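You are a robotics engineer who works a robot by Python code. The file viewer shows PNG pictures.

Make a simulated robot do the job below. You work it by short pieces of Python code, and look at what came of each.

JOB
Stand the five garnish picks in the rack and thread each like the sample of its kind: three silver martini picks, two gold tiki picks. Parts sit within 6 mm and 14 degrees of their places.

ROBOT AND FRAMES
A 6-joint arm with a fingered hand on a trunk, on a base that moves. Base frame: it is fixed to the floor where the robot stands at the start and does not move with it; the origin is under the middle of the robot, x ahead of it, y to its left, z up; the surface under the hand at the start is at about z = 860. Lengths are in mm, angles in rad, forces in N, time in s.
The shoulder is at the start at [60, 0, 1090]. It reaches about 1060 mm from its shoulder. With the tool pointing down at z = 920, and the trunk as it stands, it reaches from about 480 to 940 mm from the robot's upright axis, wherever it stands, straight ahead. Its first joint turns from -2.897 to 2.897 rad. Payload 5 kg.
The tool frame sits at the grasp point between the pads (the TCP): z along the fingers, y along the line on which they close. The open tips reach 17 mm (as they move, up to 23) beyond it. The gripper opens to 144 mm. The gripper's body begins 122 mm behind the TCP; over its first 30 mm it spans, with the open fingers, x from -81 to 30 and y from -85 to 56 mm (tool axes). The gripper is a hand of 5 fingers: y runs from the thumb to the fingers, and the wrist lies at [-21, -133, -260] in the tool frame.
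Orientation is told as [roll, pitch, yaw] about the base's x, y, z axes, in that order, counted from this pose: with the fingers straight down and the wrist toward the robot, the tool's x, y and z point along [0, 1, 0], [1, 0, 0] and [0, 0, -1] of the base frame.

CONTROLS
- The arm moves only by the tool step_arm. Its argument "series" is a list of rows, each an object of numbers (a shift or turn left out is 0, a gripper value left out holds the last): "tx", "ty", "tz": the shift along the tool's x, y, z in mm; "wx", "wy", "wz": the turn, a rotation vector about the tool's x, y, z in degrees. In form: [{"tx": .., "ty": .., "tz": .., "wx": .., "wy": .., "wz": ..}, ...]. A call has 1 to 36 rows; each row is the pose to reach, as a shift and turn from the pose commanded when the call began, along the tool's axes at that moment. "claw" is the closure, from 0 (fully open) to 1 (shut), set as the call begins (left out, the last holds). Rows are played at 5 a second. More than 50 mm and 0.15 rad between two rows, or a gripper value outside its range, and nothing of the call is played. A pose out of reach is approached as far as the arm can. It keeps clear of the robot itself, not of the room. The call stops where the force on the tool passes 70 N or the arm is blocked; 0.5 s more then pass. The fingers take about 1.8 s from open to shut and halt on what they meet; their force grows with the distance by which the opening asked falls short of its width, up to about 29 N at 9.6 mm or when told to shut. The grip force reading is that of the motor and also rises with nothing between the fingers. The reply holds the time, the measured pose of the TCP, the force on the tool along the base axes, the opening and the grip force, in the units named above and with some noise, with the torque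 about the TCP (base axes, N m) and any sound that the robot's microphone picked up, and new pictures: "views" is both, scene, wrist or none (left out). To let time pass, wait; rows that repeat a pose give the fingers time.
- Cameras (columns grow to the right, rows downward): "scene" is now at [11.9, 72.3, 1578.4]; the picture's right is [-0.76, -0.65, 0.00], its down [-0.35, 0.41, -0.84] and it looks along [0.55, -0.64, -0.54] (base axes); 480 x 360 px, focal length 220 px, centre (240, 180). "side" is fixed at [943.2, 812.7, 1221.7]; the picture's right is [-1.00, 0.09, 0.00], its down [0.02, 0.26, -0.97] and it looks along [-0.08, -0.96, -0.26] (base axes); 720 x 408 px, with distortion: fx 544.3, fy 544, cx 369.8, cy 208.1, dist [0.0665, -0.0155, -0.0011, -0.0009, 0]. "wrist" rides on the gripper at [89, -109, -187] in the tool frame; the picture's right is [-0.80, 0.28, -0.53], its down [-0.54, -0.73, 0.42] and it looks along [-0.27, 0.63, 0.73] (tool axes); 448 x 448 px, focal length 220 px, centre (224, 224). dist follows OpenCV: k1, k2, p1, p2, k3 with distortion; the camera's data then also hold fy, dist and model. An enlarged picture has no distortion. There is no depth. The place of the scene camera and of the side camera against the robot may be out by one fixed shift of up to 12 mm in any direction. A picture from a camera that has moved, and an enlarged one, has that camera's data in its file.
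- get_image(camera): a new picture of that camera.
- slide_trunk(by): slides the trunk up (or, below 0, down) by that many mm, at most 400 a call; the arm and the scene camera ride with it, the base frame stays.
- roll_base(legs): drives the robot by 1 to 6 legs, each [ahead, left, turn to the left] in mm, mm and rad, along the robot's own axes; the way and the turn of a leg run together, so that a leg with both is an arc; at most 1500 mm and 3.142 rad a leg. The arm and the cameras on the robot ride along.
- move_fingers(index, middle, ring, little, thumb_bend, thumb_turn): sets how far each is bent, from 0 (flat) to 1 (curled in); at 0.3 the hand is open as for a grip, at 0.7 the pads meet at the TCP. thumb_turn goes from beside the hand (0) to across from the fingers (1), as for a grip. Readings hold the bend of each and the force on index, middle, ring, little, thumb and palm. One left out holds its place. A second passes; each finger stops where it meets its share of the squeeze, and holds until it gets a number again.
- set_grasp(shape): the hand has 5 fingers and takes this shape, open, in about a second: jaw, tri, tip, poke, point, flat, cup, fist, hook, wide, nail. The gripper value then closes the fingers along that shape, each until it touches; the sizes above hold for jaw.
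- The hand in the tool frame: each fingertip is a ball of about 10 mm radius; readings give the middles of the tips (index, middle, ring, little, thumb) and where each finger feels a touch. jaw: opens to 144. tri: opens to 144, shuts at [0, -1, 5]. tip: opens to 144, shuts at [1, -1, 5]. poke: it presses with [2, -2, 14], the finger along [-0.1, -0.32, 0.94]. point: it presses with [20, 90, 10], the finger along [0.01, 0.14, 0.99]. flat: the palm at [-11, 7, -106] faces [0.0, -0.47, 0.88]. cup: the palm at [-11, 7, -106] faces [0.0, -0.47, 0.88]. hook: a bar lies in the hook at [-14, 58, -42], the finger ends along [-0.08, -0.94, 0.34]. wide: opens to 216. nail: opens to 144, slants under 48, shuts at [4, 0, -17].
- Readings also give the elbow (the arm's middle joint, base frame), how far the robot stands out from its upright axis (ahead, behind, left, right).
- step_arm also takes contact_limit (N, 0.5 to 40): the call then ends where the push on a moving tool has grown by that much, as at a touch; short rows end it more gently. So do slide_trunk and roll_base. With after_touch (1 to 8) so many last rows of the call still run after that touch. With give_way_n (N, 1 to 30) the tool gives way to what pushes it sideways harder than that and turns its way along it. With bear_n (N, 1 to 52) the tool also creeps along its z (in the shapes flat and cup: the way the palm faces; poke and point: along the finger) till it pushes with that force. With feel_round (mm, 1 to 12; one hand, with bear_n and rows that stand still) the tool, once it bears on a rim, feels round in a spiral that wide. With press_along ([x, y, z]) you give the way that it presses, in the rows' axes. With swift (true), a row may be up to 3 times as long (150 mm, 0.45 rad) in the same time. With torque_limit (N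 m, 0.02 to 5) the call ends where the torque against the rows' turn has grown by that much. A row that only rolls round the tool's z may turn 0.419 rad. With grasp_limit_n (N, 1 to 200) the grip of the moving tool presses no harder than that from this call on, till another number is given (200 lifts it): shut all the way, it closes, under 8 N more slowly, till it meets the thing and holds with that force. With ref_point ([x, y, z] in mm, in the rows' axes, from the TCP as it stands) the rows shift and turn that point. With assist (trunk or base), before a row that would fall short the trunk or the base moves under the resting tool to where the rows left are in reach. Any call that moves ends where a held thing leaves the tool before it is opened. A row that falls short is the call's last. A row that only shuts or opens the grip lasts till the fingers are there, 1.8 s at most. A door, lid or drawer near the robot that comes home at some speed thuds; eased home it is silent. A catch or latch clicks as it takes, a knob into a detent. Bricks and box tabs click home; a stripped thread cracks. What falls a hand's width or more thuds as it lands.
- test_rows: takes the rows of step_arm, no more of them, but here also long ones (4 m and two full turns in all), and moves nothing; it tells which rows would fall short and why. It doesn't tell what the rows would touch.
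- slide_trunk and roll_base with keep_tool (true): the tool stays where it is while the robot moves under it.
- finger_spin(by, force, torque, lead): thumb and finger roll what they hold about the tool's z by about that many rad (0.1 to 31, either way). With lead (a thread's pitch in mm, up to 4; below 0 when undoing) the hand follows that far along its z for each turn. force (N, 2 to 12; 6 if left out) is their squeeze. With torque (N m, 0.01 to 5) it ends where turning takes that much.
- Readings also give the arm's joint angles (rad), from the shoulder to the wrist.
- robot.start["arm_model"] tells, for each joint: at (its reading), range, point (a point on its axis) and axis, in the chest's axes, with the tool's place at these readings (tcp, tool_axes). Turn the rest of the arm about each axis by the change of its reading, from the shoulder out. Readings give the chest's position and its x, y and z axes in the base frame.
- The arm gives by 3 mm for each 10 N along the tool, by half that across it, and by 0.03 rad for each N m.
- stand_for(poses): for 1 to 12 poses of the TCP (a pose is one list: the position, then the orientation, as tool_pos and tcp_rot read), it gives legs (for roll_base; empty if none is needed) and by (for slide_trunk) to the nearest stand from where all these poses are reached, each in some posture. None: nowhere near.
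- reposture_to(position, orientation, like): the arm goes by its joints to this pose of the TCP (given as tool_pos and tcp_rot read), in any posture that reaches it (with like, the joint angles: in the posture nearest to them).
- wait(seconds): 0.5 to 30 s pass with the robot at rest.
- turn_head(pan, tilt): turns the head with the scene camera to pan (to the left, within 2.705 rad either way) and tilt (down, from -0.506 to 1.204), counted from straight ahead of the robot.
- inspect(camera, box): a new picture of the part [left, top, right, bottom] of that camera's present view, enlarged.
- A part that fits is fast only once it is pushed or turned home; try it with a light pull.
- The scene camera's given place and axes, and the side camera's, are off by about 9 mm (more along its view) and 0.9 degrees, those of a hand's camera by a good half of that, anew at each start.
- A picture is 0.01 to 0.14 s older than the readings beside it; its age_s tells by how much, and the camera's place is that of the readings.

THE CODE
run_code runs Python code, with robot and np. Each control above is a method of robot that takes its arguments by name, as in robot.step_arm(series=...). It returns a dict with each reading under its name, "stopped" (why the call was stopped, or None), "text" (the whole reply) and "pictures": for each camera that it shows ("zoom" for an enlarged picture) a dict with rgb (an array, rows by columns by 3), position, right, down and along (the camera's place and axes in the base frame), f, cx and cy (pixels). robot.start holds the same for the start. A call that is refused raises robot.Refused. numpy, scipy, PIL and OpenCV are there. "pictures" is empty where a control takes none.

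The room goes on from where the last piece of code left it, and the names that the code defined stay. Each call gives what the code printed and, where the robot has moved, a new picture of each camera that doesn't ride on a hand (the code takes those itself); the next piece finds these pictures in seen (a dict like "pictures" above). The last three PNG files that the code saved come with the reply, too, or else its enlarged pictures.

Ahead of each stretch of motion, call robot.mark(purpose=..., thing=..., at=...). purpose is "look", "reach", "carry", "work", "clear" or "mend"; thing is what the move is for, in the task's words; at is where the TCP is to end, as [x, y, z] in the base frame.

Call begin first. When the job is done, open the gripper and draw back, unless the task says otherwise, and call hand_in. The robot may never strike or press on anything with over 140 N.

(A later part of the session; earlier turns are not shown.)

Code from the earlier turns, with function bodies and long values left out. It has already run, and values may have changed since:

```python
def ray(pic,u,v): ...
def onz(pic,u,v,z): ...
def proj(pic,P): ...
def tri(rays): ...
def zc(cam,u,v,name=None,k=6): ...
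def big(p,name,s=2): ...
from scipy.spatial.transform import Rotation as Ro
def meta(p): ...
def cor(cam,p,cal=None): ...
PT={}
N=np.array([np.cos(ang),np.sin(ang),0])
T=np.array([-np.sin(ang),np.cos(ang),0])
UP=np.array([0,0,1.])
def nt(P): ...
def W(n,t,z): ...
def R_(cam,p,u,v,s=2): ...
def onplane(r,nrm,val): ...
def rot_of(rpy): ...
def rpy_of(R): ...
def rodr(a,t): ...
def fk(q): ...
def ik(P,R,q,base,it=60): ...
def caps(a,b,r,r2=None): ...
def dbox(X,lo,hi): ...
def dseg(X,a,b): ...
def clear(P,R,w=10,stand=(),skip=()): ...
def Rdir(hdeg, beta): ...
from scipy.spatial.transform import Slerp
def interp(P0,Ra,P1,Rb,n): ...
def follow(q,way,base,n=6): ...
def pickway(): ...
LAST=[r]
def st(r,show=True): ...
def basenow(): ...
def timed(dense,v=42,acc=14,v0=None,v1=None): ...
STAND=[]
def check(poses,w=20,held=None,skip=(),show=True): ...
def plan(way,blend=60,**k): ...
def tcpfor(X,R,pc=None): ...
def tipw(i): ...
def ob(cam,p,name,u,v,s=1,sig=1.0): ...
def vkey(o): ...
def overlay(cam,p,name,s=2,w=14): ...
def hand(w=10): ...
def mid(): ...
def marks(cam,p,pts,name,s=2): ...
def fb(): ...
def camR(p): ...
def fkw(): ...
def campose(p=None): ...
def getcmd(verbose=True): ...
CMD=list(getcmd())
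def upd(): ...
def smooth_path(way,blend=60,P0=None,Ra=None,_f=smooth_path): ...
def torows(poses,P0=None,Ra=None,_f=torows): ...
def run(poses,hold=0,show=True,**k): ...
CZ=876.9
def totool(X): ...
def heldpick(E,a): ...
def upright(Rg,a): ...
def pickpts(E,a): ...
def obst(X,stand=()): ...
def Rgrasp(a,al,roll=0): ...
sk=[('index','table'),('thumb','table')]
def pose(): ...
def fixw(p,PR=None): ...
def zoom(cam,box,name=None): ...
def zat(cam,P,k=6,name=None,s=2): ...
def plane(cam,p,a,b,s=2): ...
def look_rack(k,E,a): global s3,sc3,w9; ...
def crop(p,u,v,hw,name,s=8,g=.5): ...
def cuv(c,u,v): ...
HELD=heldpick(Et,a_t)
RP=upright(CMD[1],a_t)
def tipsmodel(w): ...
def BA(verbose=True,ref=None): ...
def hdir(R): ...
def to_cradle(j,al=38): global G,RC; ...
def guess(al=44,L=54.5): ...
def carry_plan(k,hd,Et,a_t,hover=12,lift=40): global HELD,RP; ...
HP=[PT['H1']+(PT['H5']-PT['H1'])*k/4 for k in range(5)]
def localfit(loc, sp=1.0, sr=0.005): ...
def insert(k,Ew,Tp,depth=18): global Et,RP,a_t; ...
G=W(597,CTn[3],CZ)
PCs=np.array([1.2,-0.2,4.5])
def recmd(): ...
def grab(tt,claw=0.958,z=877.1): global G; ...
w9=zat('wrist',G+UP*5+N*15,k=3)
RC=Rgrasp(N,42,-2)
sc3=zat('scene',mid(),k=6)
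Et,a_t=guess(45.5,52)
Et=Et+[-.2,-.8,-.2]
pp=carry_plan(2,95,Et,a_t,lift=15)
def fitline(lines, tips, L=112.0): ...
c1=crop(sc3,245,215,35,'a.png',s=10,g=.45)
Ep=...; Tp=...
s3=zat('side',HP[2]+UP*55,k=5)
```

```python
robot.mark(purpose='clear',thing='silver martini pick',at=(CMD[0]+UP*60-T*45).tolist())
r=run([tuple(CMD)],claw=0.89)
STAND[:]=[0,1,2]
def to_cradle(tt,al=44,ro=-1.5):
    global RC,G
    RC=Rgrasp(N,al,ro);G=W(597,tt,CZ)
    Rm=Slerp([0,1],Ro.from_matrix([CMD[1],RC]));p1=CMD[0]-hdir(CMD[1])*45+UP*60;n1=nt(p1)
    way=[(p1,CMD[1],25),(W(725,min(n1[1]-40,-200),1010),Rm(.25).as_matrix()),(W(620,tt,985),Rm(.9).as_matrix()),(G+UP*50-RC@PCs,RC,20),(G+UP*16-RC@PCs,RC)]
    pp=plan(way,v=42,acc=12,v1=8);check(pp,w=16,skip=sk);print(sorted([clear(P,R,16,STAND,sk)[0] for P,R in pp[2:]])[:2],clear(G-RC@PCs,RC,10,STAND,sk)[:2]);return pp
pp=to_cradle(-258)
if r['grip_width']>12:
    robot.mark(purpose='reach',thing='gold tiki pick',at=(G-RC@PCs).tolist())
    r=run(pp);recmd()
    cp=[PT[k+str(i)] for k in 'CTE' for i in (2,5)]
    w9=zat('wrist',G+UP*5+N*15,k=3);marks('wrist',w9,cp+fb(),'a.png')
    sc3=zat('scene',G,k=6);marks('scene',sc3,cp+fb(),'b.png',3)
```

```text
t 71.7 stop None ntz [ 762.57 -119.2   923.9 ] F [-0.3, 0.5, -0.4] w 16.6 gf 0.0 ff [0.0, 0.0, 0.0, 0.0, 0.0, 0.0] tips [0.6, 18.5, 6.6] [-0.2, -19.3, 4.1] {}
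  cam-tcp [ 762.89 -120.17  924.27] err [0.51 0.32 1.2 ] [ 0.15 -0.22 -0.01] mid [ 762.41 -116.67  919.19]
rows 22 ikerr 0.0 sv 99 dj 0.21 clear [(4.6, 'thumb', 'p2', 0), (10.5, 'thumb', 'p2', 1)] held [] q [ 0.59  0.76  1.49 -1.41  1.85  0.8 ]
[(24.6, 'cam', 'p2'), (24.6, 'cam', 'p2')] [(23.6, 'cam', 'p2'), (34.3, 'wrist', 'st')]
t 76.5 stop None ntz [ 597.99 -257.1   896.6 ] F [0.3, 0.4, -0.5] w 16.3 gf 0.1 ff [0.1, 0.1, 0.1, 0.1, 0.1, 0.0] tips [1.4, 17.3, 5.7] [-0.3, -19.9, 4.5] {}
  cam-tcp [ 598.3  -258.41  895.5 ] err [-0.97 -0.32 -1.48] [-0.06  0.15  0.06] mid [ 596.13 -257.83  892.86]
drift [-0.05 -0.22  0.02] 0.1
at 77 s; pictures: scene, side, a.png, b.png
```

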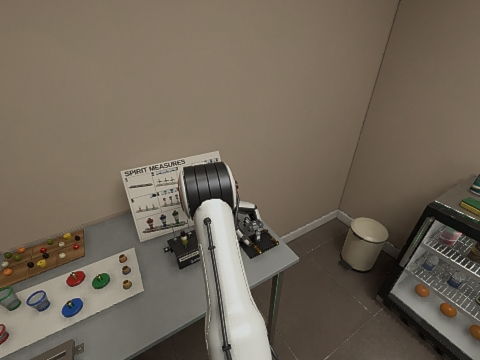

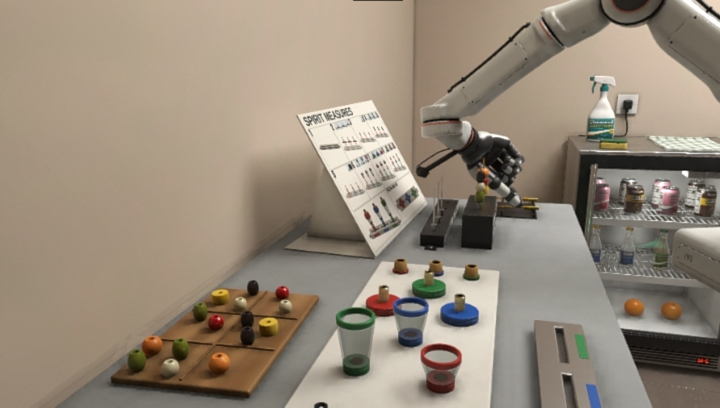

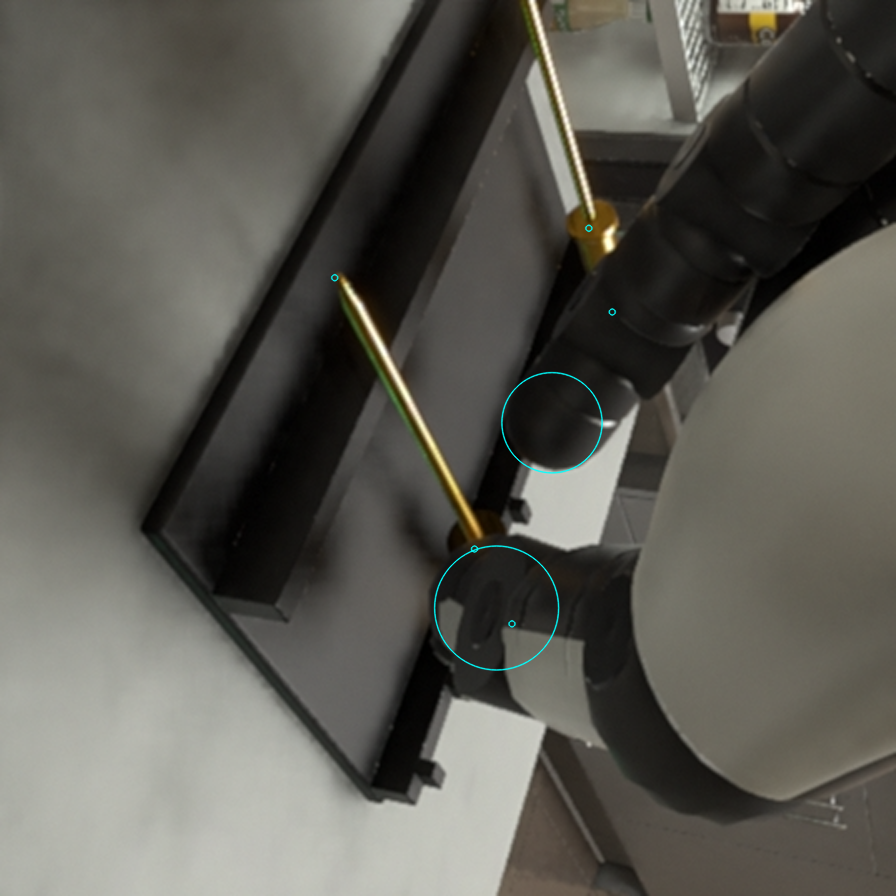

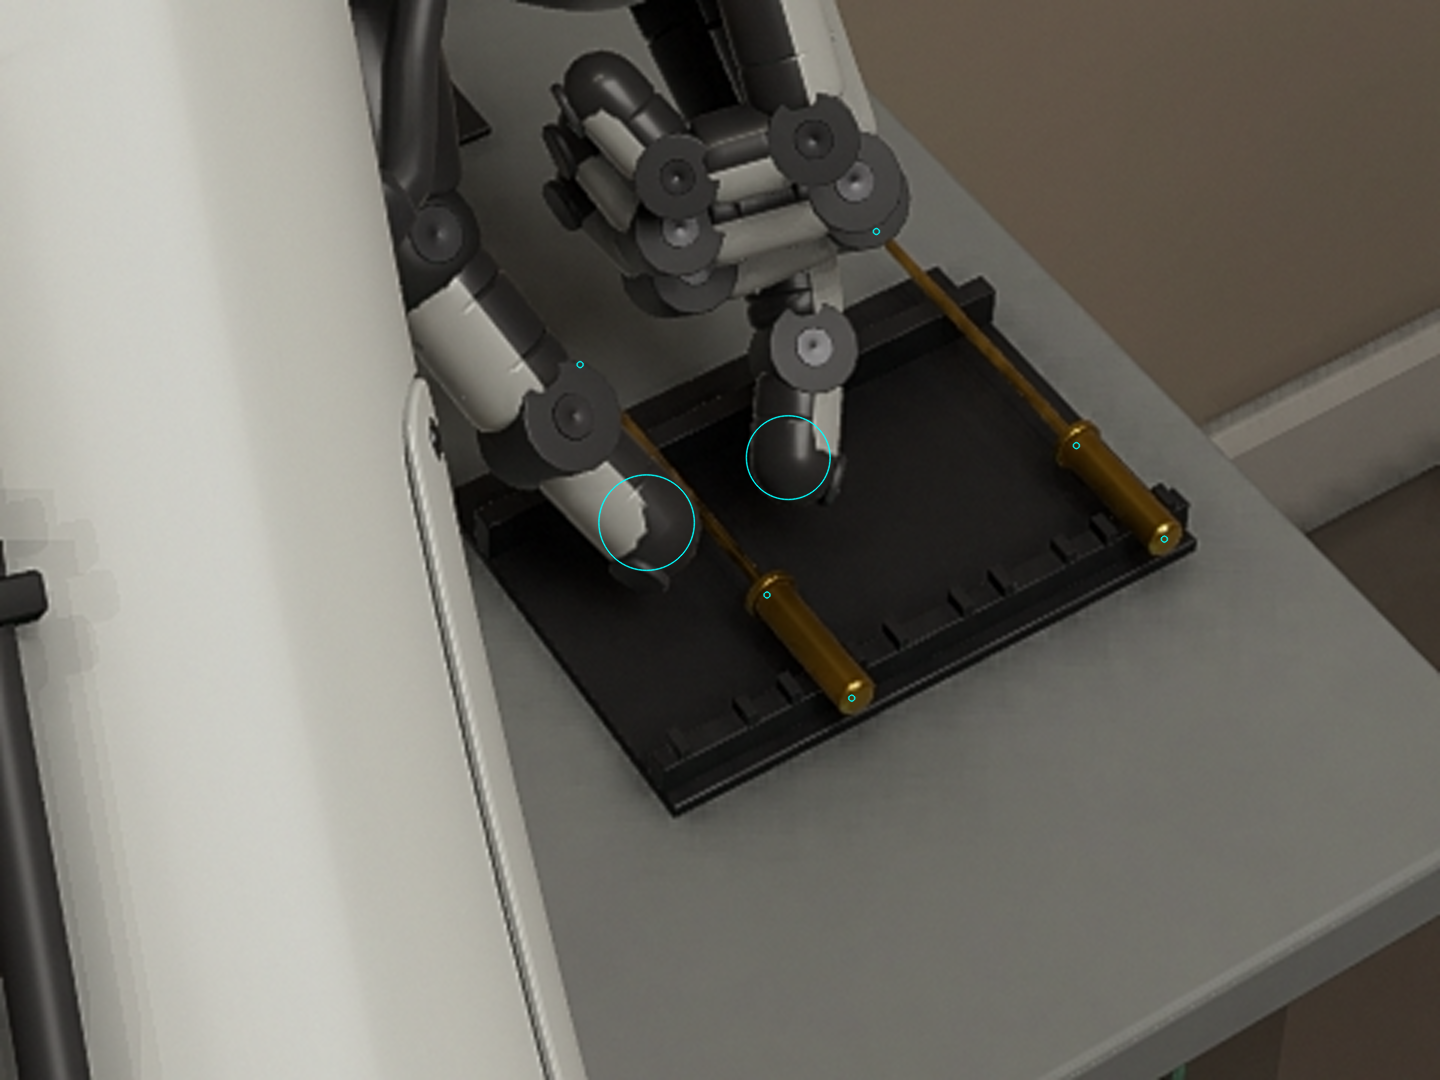

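```python
def carry_plan(k,hd,Et,a_t,hover=12,lift=60):
    global RP,HELD
    HELD=heldpick(Et,a_t);be=np.degrees(np.arctan2(a_t[0],-a_t[2]));RP=upright(Rdir(hd,be),a_t);Rm=Slerp([0,1],Ro.from_matrix([CMD[1],RP]));n0=nt(CMD[0]);tk=nt(HP[k])[1]
    way=[(CMD[0]+UP*lift,CMD[1],25),(W(645,n0[1],990),Rm(.3).as_matrix()),(W(742,min(tk-40,-150),995),Rm(.85).as_matrix()),(HP[k]+UP*36-RP@Et,RP,15),(HP[k]+UP*hover-RP@Et,RP)]
    pp=plan(way,v=40,acc=9,v0=7,v1=8);cl,e=check(pp[2:],w=3,held=HELD);print(clear(HP[k]-UP*19-RP@Et,RP,16,STAND)[:2]);return pp,cl,e
def fetch(tt,k,hd):
    global Et,a_t
    ok=grab(tt,claw=0.93,z=877.4);ff=LAST[0]['finger forces']
    if not ok or min(ff[0],ff[4])<2.4 or abs(ff[0]-ff[4])>1: print('check grip');return
    Et,a_t=guess(47,52);pp,cl,e=carry_plan(k,hd,Et,a_t)
    if cl<12 or e>1: print('check path');return
    robot.mark(purpose='carry',thing='gold tiki pick',at=(HP[k]-UP*18-RP@Et).tolist())
    run(pp);recmd();look_rack(k,Et,a_t)
fetch(-258.2,3,88)
```

```text
t 78.0 stop None ntz [ 599.03 -258.22  883.1 ] F [-0.3, 0.6, 0.6] w 6.9 gf 0.1 ff [0.1, 0.0, 0.0, 0.1, 0.0, 0.1] tips [0.4, 15.1, 6.5] [0.0, -16.2, 5.1] {}
  cam-tcp [ 599.29 -259.03  882.48] err [ 0.03 -0.74  1.01] [-0.06  0.1   0.14] mid [ 595.36 -258.64  877.14]
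t 78.9 stop None ntz [ 599.31 -258.12  883.1 ] F [0.1, -0.1, -0.5] w 0.0 gf 4.7 ff [4.5, 0.0, 0.1, 0.1, 4.3, 0.0] tips [2.0, 9.1, 6.2] [-0.8, -11.2, 3.8] {'touch': [[0.8, 1.1, 6.8], None, None, None, [1.5, -1.9, 5.3]]}
  cam-tcp [ 599.45 -258.83  882.47] err [ 0.19 -0.54  0.99] [-0.08  0.09  0.15] mid [ 596.23 -257.86  877.36]
rows 21 ikerr 0.0 sv 99 dj 0.22 clear [(25.0, 'cam', 'p2', 0), (34.8, 'cam', 'p2', 1)] held [(9.7, 'rack', 20), (14.6, 'rack', 19), (27.3, 'rack', 18)] q [ 1.06  0.67  1.54  0.75  1.31 -1.43]
[(21.1, 'thumb', 'rack'), (21.4, 'index', 'rack')]
t 84.0 stop None ntz [ 759.65 -179.26  950.7 ] F [-0.6, 1.0, -0.2] w 0.0 gf 5.6 ff [4.7, 0.0, 0.0, 0.1, 4.7, 0.1] tips [2.0, 9.1, 6.2] [-0.8, -11.2, 3.8] {'touch': [[1.4, 0.5, 5.5], None, None, None, [0.6, -1.8, 5.1]]}
  cam-tcp [ 758.65 -179.77  951.49] err [-0.48 -0.19  0.14] [ 0.29 -0.   -0.24] mid [ 758.72 -175.63  948.1 ]
drift [-0.17 -0.21 -0.08] 0.1
at 84 s; pictures: scene, side, a.png, b.png, c.png
```

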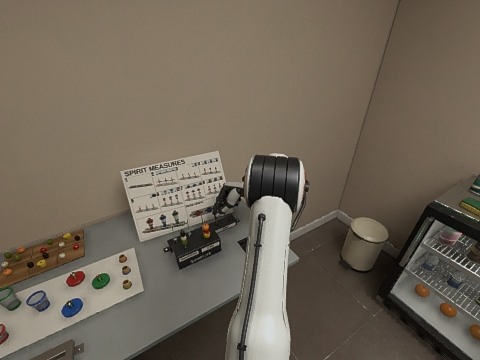

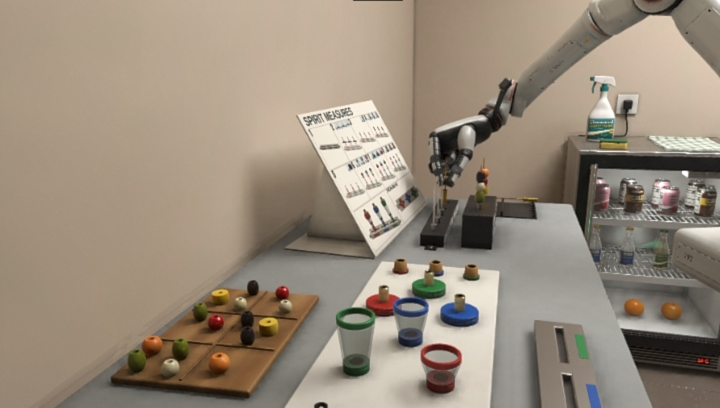

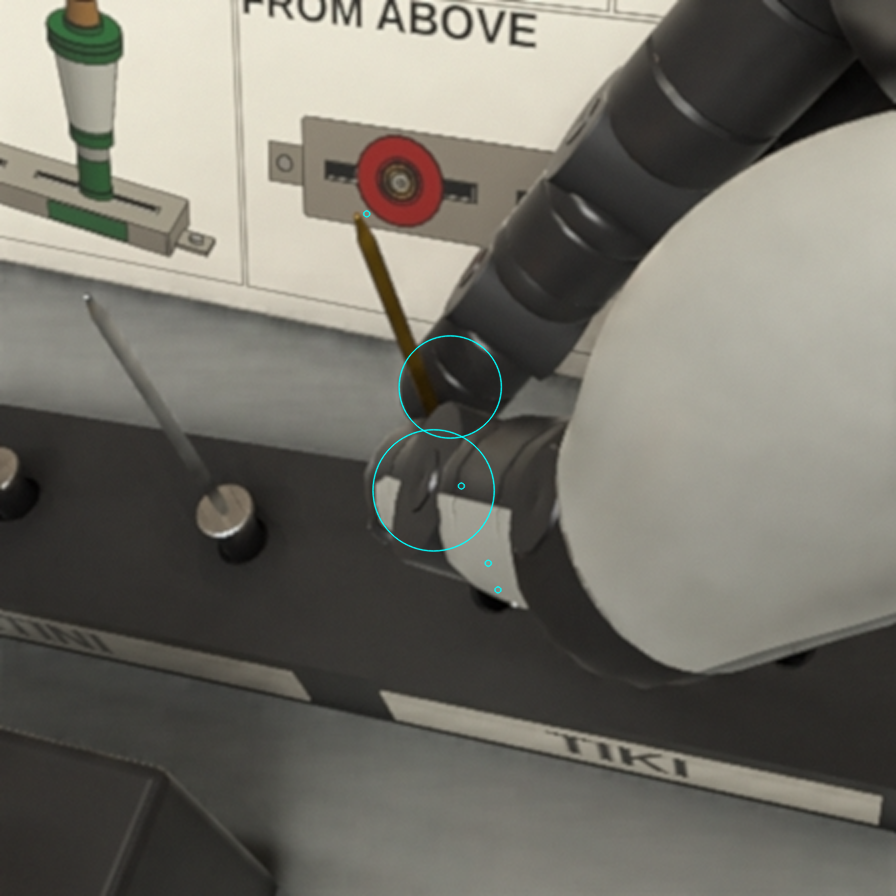

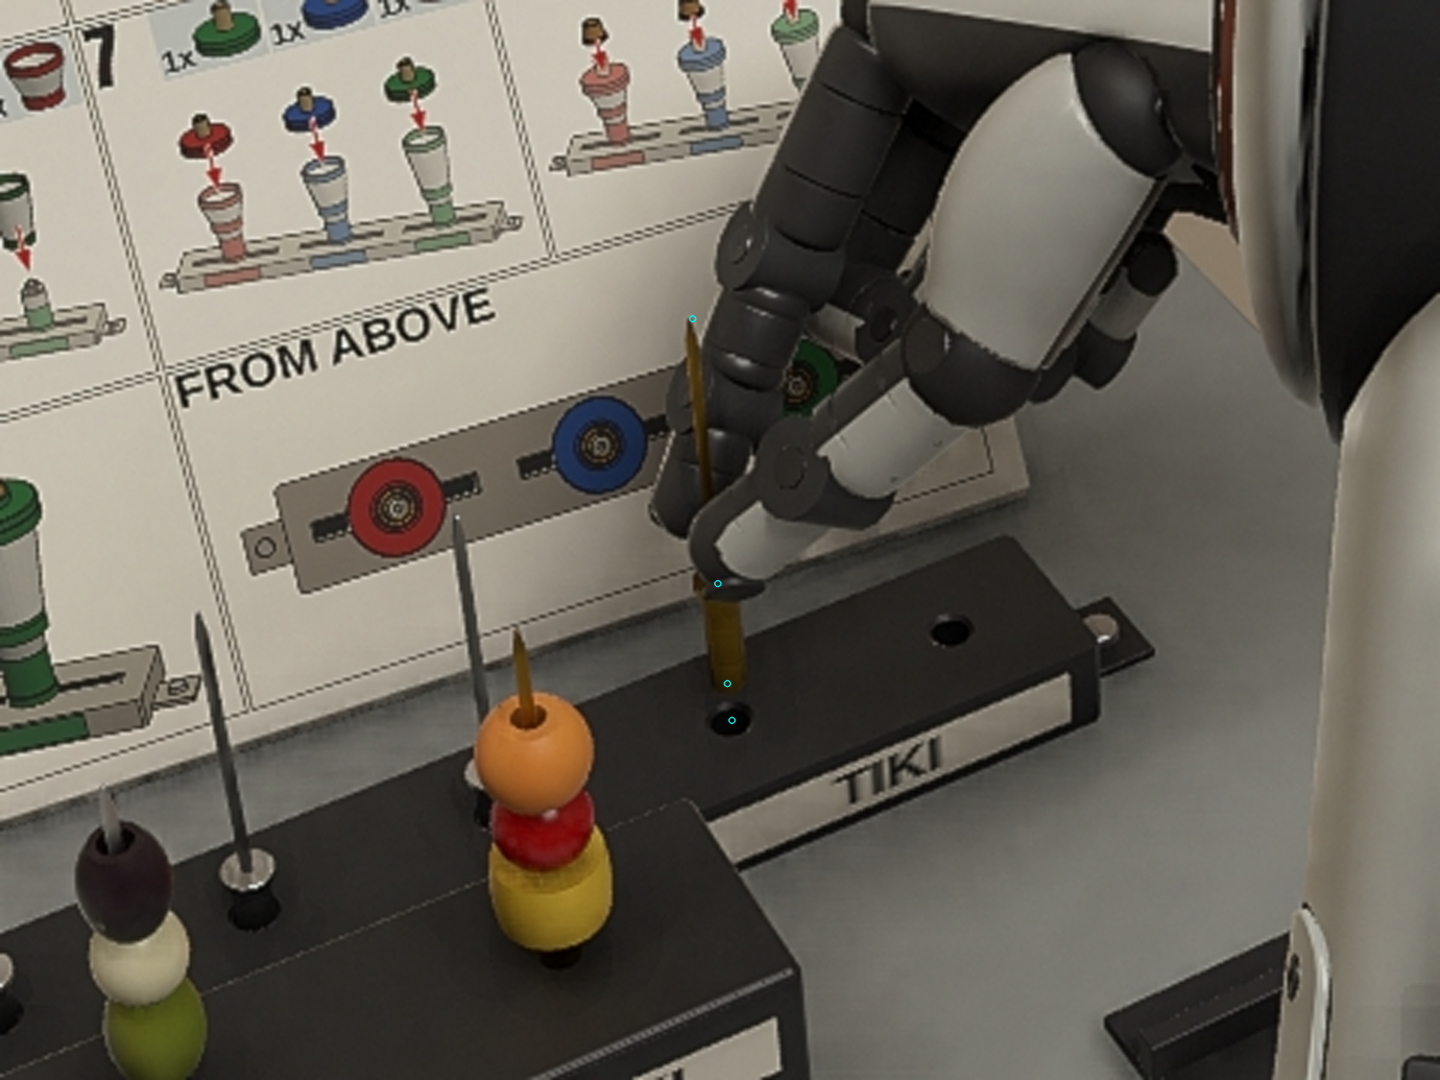

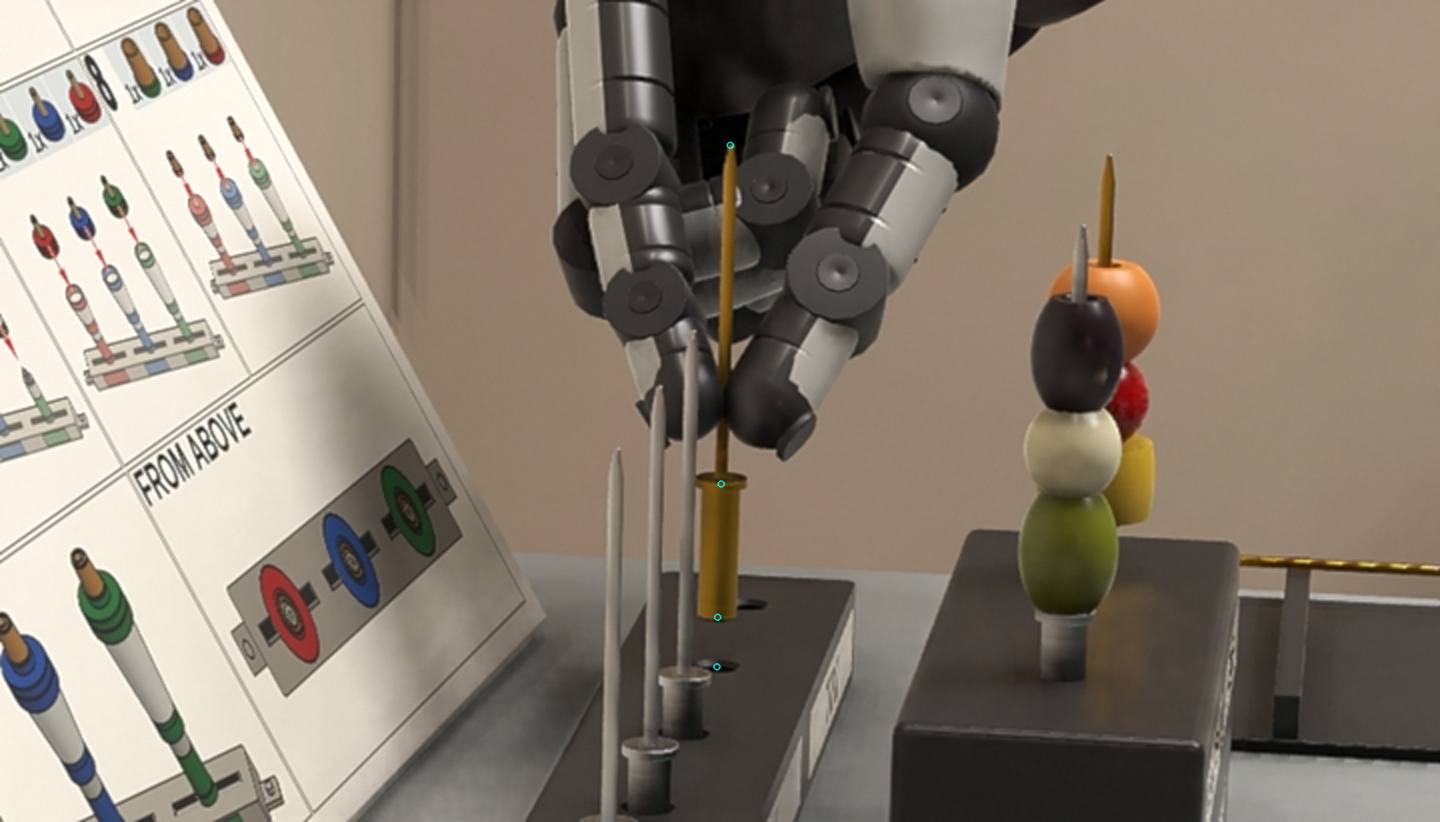

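```python
for n,uv in dict(P2=(199,613),P3=(457,517)).items(): ob('scene',sc3,n,*uv,3)
for n,uv in dict(P1=(618,448),P2=(659,386),P3=(694,331)).items(): ob('side',s3,n,*uv,2)
ob('scene',sc3,'H4',730,719,3);ob('scene',sc3,'H5',951,631,3);ob('scene',sc3,'ttip',517,628,3);ob('wrist',w9,'P3',87,297,2)
Ep,Tp=fitline([('scene',sc3,(690,320),(730,679),3),('side',s3,(730,147),(717,616),2)],[('wrist',w9,358,215,2),('scene',sc3,690,320,3),('side',s3,730,147,2)])
r=insert(3,Ep,Tp,depth=19)
s3=zat('side',HP[3]+UP*55,k=5);marks('side',s3,[HP[3],HP[3]+UP*14,HP[3]+UP*92.5],'c.png')
```

```text
tip [ 759.14 -174.37 1008.04] [0.3 0.3 0.2] a [-0.14  0.76 57.29] E [ 759.56 -176.19  896.06] res [-0. -0.]
rows 8 ikerr 0.0 sv 108 dj 0.01 clear [(21.8, 'thumb', 'rack', 7), (24.5, 'thumb', 'rack', 6)] held [] q [ 1.07  0.73  1.54  0.78  1.29 -1.47]
t 86.0 stop None ntz [ 757.95 -179.55  921.  ] F [0.8, 0.2, -0.5] w 0.0 gf 4.8 ff [4.8, 0.1, 0.1, 0.0, 4.6, 0.0] tips [2.0, 9.1, 6.2] [-0.8, -11.2, 3.8] {'touch': [[0.3, 1.3, 6.7], None, None, None, [1.0, -1.7, 4.9]]}
  cam-tcp [ 758.59 -180.19  921.67] err [-0.51 -0.78  0.71] [ 0.05 -0.21 -0.14] mid [ 758.69 -175.4   917.77]
at 86 s; pictures: scene, side, c.png
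```

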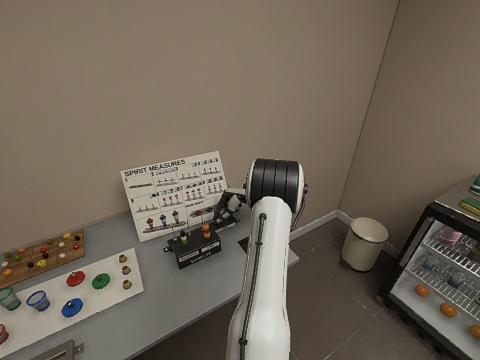

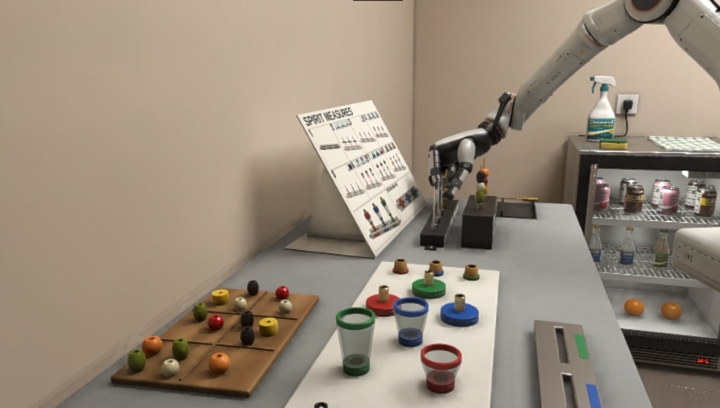

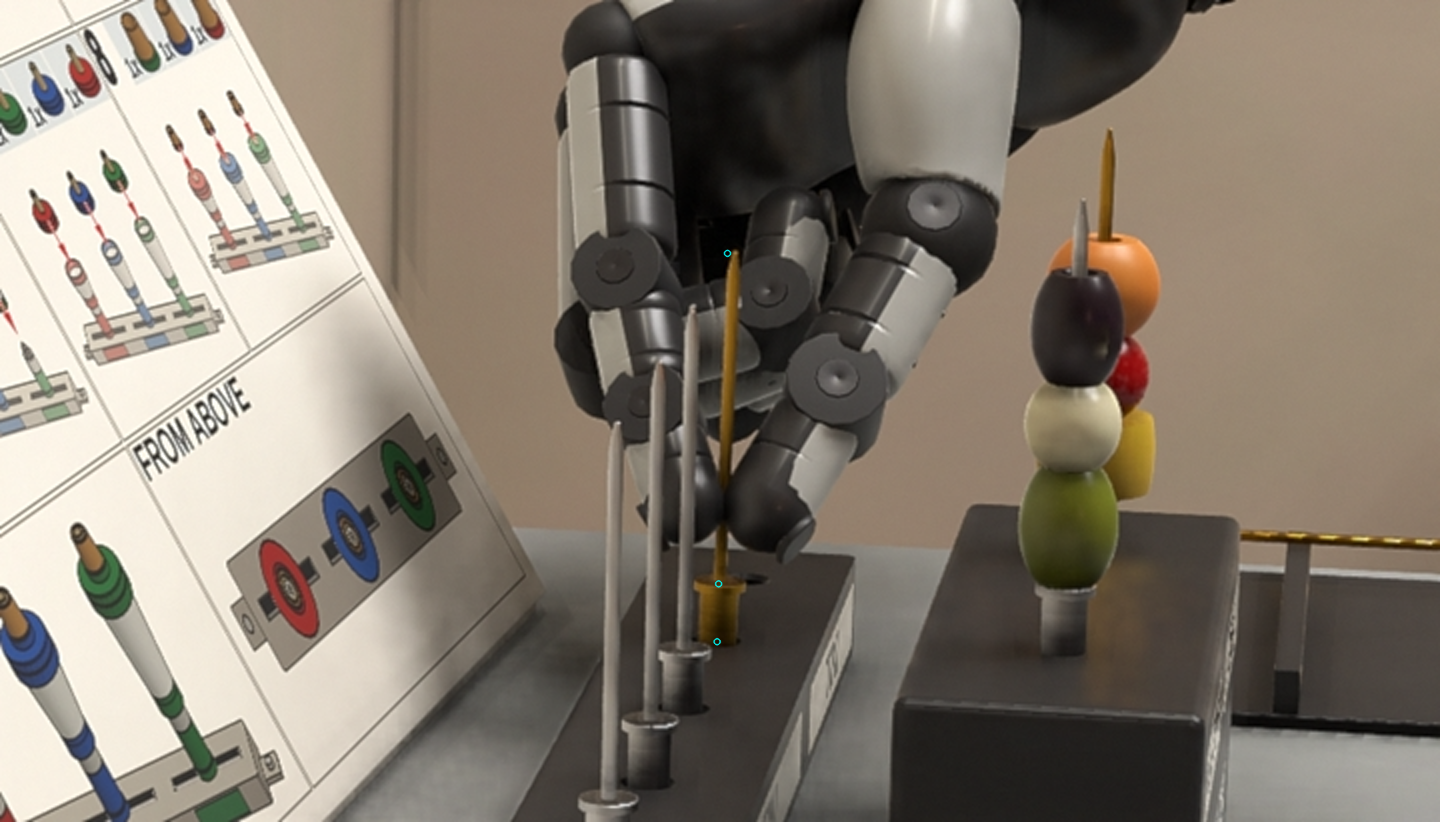

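```python
robot.mark(purpose='clear',thing='gold tiki pick',at=(CMD[0]+UP*60-T*45).tolist())
r=run([tuple(CMD)],claw=0.89)
STAND[:]=[0,1,2,3]
pp=to_cradle(-341.6)
if r['grip_width']>12 and min(clear(P,R,16,STAND,sk)[0][0] for P,R in pp[2:])>12:
    robot.mark(purpose='reach',thing='gold tiki pick',at=(G-RC@PCs).tolist())
    r=run(pp);recmd()
    cp=[PT[k+'5'] for k in 'CTE']
    w9=zat('wrist',G+UP*5+N*15,k=3);marks('wrist',w9,cp+fb(),'a.png')
    sc3=zat('scene',G,k=6);marks('scene',sc3,cp+fb(),'b.png',2)
```

```text
t 87.7 stop None ntz [ 758.04 -179.52  921.2 ] F [-0.6, 1.0, 0.8] w 13.1 gf 0.0 ff [0.1, 0.1, 0.0, 0.1, 0.0, 0.0] tips [1.1, 19.5, 5.6] [-0.1, -18.7, 5.2] {}
  cam-tcp [ 758.68 -180.18  921.86] err [-0.42 -0.77  0.91] [ 0.04 -0.21 -0.14] mid [ 760.59 -175.33  917.42]
rows 22 ikerr 0.0 sv 94 dj 0.2 clear [(5.1, 'index', 'p3', 0), (10.4, 'index', 'p3', 1)] held [] q [ 0.71  0.82  1.37 -1.45  1.79  0.72]
[(25.0, 'index', 'p3'), (41.8, 'cam', 'p3')] [(41.8, 'cam', 'p3'), (43.4, 'cam', 'poster')]
t 92.5 stop None ntz [ 599.72 -340.66  897.1 ] F [0.5, 0.1, -0.6] w 13.5 gf 0.2 ff [0.1, 0.0, 0.1, 0.0, 0.0, 0.0] tips [1.2, 17.8, 5.9] [-0.1, -18.7, 5.2] {}
  cam-tcp [ 600.11 -341.79  895.75] err [ 0.85 -0.1  -1.22] [-0.01  0.1  -0.12] mid [ 595.81 -342.27  892.58]
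drift [0.03 0.21 0.07] 0.03
at 93 s; pictures: scene, side, a.png, b.png
```

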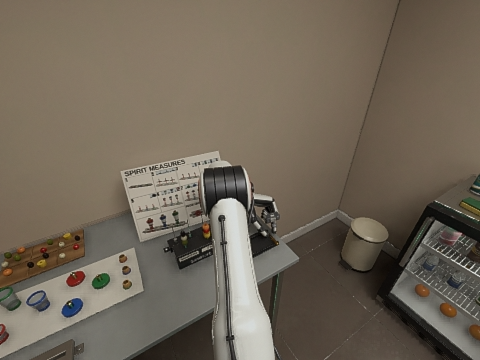

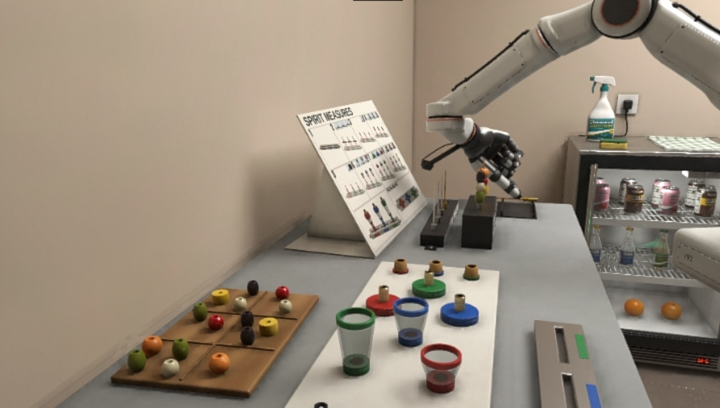

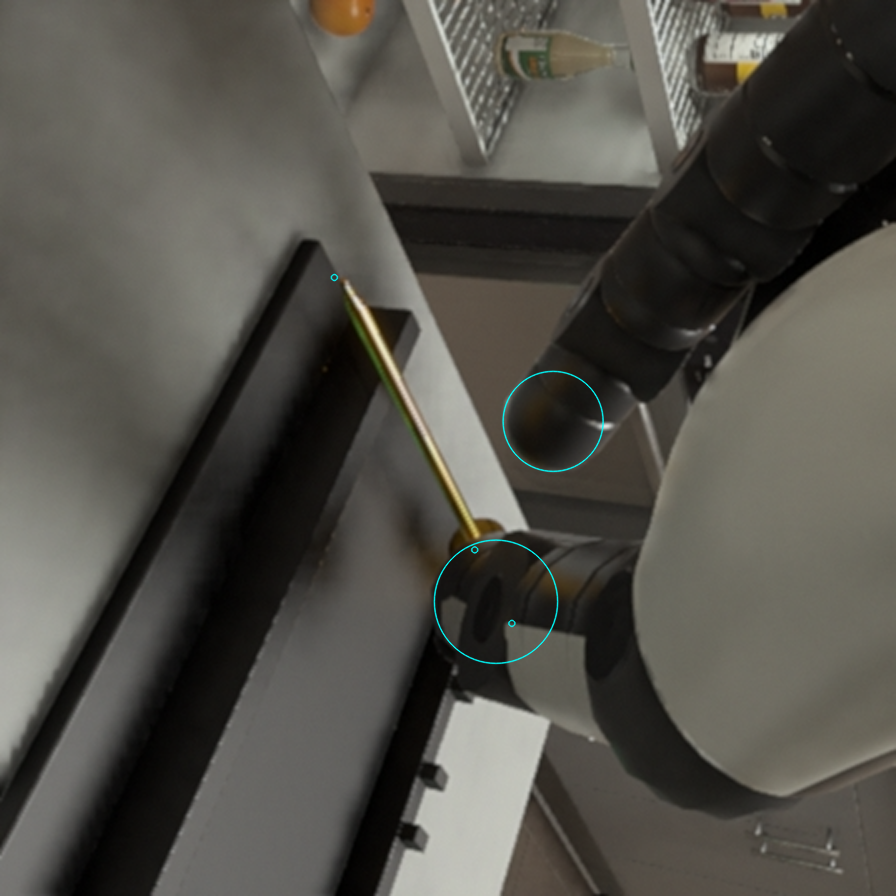

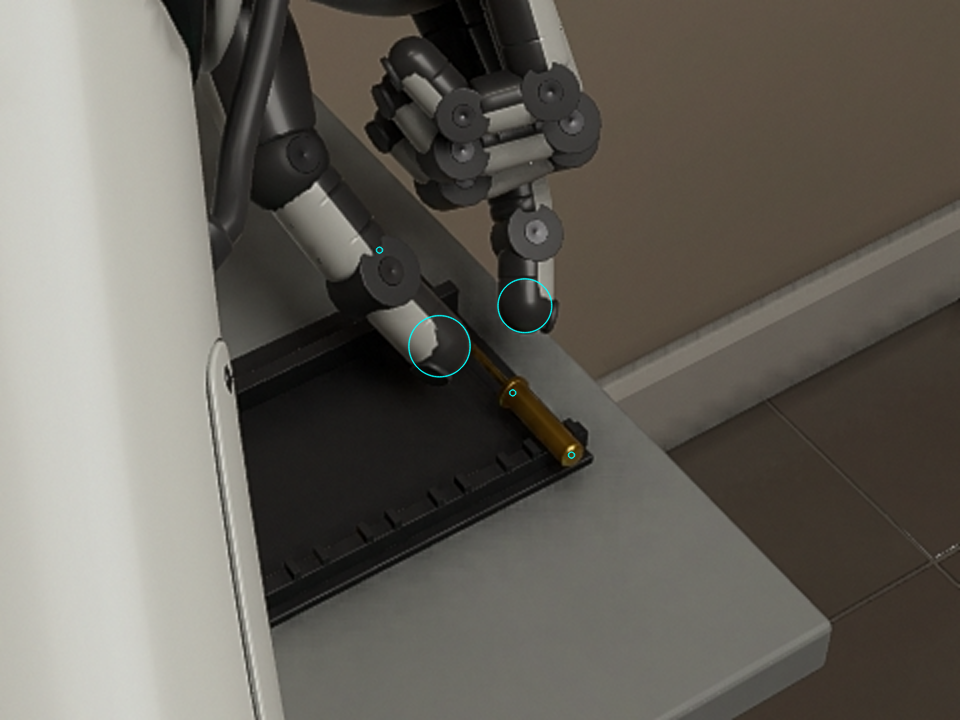

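```python
fetch(-341.9,4,85)
```

```text
t 94.0 stop None ntz [ 599.04 -341.43  883.1 ] F [0.4, -0.2, -0.5] w 10.4 gf 0.1 ff [0.0, 0.0, 0.0, 0.1, 0.0, 0.0] tips [1.1, 14.2, 5.9] [-0.4, -17.3, 4.0] {}
  cam-tcp [ 599.96 -341.93  881.62] err [0.7  0.07 0.14] [-0.02  0.11 -0.07] mid [ 596.07 -341.33  877.59]
t 94.9 stop None ntz [ 599.04 -341.43  883.2 ] F [0.3, -1.3, 0.5] w 1.1 gf 5.1 ff [4.5, 0.0, 0.0, 0.0, 4.4, 0.0] tips [2.4, 8.7, 5.2] [0.6, -10.9, 4.4] {'touch': [[1.8, 1.9, 4.8], None, None, None, [0.9, -0.8, 4.9]]}
  cam-tcp [ 600.1  -341.94  881.77] err [0.84 0.06 0.29] [-0.05  0.09 -0.07] mid [ 597.03 -341.5   876.92]
rows 21 ikerr 0.0 sv 94 dj 0.2 clear [(38.7, 'thumb', 'table', 0), (47.9, 'thumb', 'p3', 19)] held [(9.7, 'rack', 20), (14.5, 'rack', 19), (26.9, 'rack', 18)] q [ 1.14  0.75  1.42  0.7   1.35 -1.4 ]
[(21.1, 'thumb', 'rack'), (21.4, 'index', 'rack')]
t 99.9 stop None ntz [ 759.79 -238.97  950.8 ] F [0.0, -0.3, -0.3] w 0.0 gf 5.3 ff [5.0, 0.1, 0.0, 0.0, 4.9, 0.1] tips [2.3, 8.9, 5.9] [0.6, -10.9, 4.4] {'touch': [[1.7, 1.0, 6.0], None, None, None, [2.0, -1.0, 5.6]]}
  cam-tcp [ 759.36 -239.71  951.17] err [ 0.38 -0.16 -0.18] [ 0.29  0.08 -0.26] mid [ 758.88 -234.9   948.58]
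drift [-0.32  0.22  0.14] 0.07
at 100 s; pictures: scene, side, a.png, b.png, c.png
```

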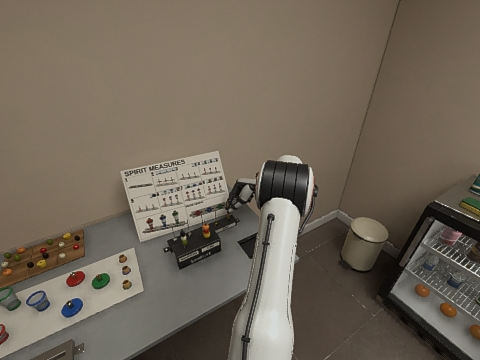

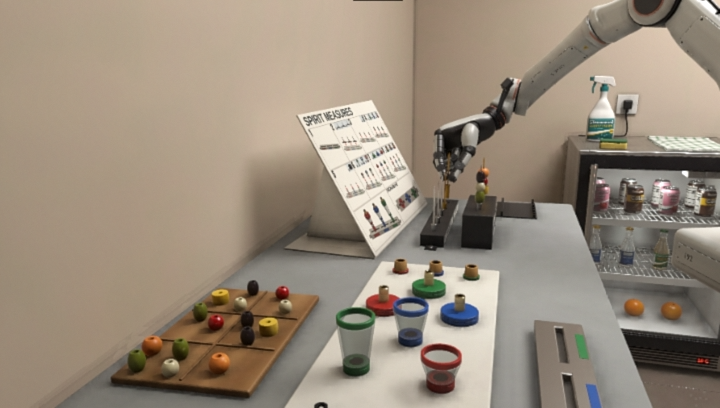

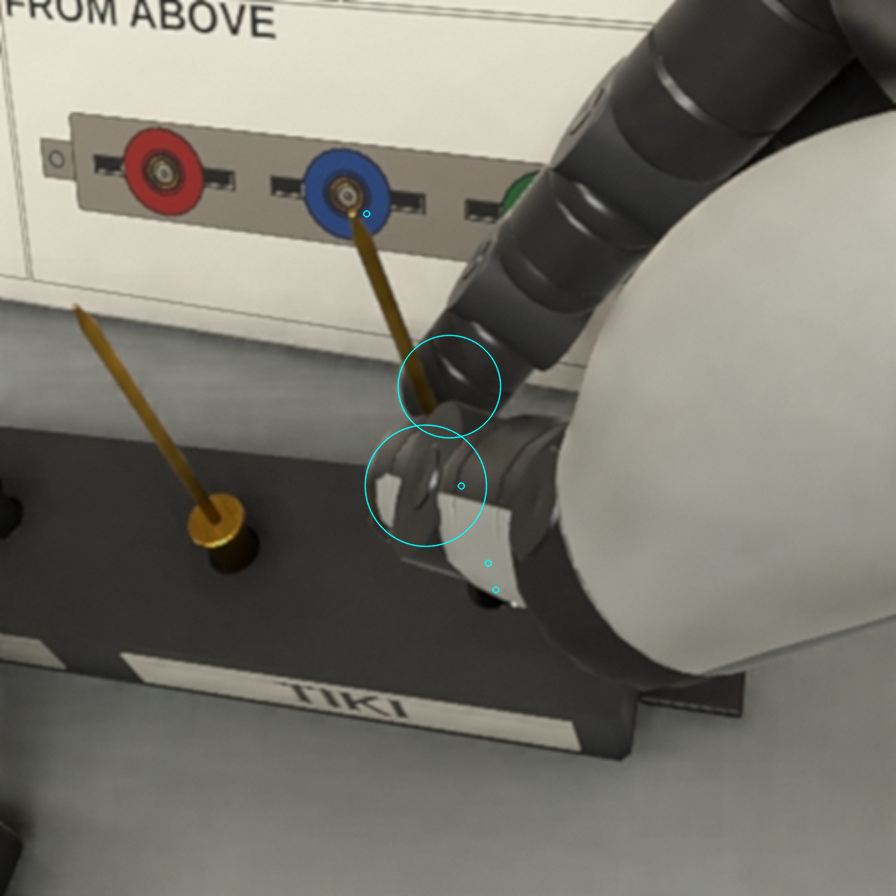

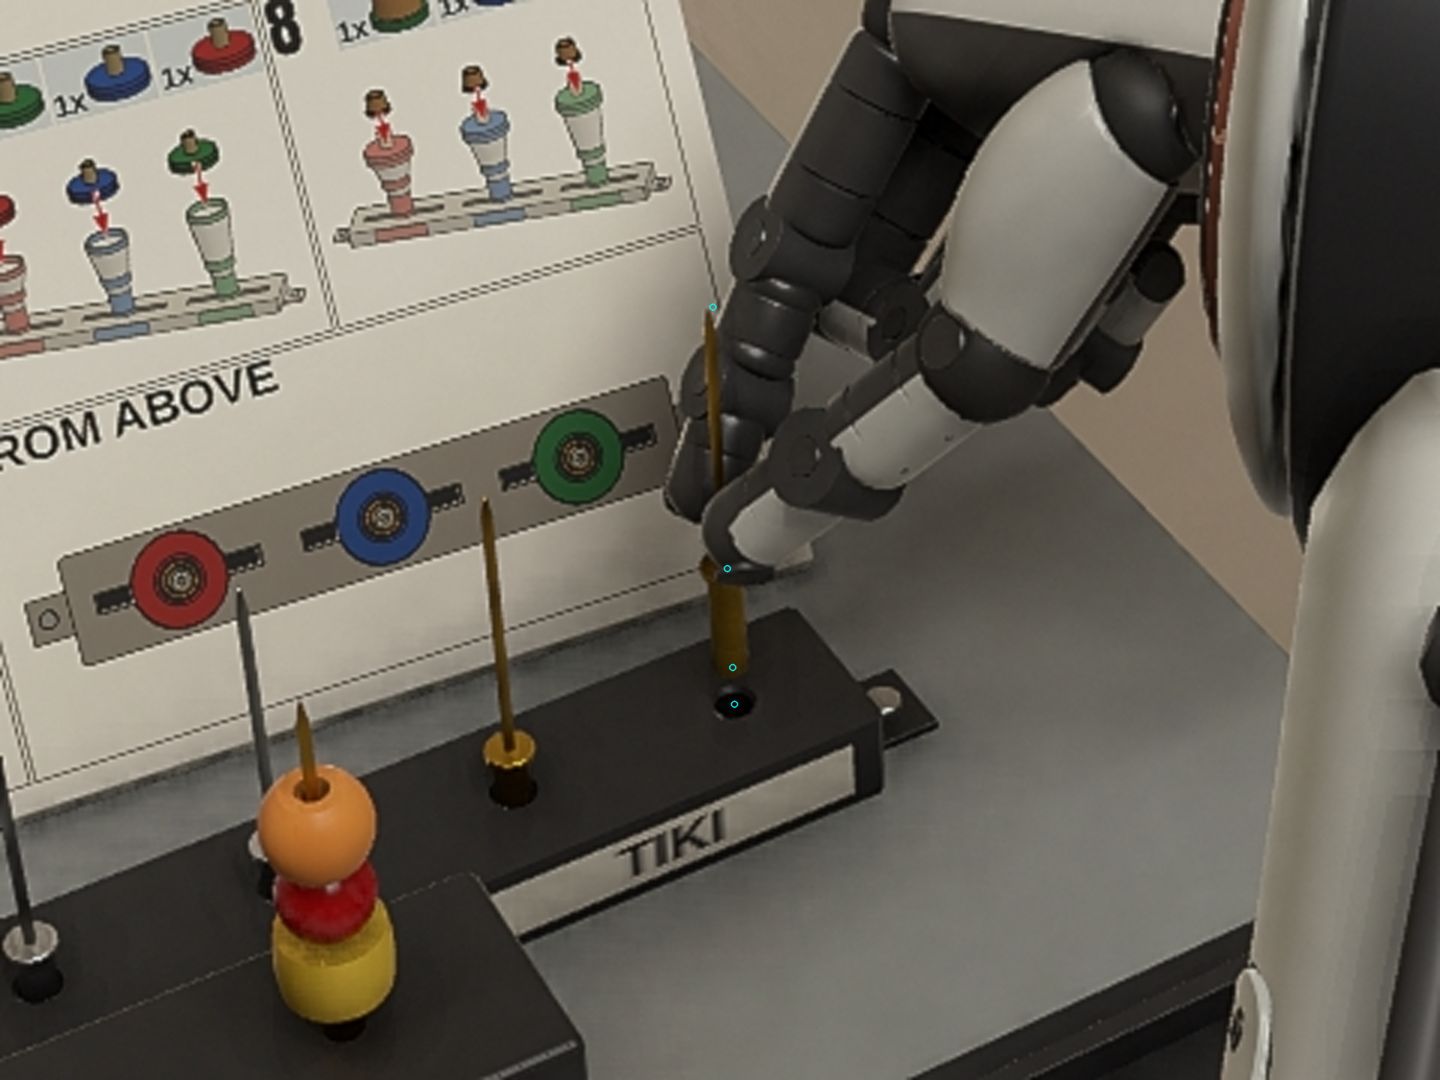

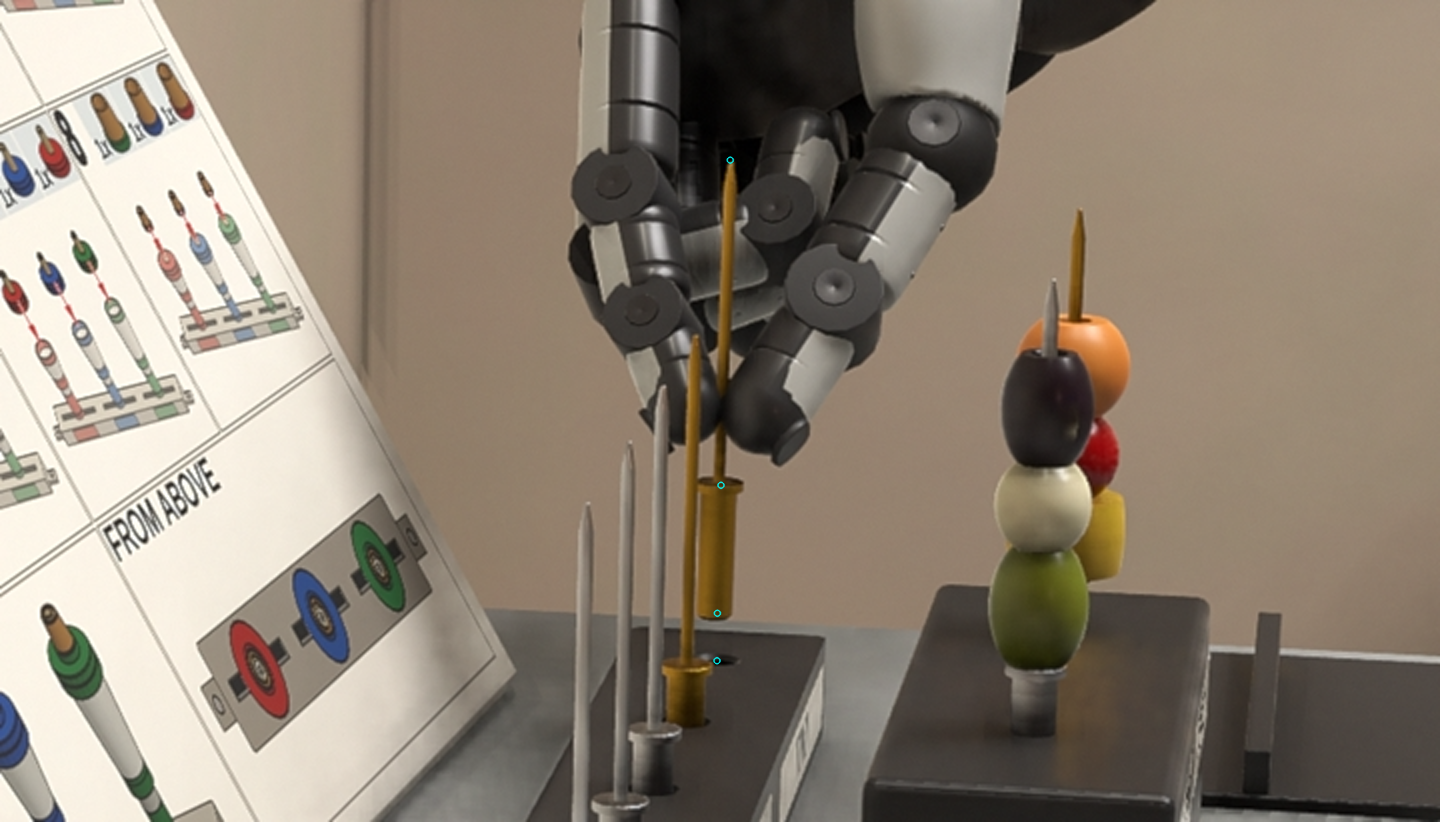

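```python
ob('scene',sc3,'P4',485,497,3);ob('scene',sc3,'P3',239,588,3);ob('side',s3,'P4',696,335,2);ob('wrist',w9,'P4',76,306,2);ob('scene',sc3,'H5',735,703,3)
Ep,Tp=fitline([('scene',sc3,(709,311),(731,665),3),('side',s3,(730,162),(714,615),2)],[('wrist',w9,352,214,2),('scene',sc3,709,311,3),('side',s3,730,162,2)])
r=insert(4,Ep,Tp,depth=19)
s3=zat('side',HP[4]+UP*55,k=5);marks('side',s3,[HP[4],HP[4]+UP*14,HP[4]+UP*92.5],'c.png')
```

```text
tip [ 759.1  -233.86 1007.91] [0.4 0.5 0.2] a [-0.47  0.57 57.3 ] E [ 760.28 -235.63  895.93] res [0. 0.]
rows 8 ikerr 0.0 sv 102 dj 0.01 clear [(21.8, 'thumb', 'rack', 7), (24.5, 'thumb', 'rack', 6)] held [] q [ 1.14  0.8   1.41  0.72  1.33 -1.42]
t 101.9 stop None ntz [ 758.32 -239.92  921.3 ] F [-0.1, 0.3, -0.2] w 0.0 gf 4.9 ff [4.8, 0.0, 0.0, 0.0, 4.9, 0.1] tips [2.3, 8.9, 5.9] [1.3, -10.0, 4.3] {'touch': [[1.6, 1.3, 5.7], None, None, None, [1.7, -1.0, 5.0]]}
  cam-tcp [ 757.33 -241.28  921.13] err [-1.39 -1.22  0.18] [ 0.29 -0.12 -0.26] mid [ 759.04 -235.21  918.48]
at 102 s; pictures: scene, side, c.png
```

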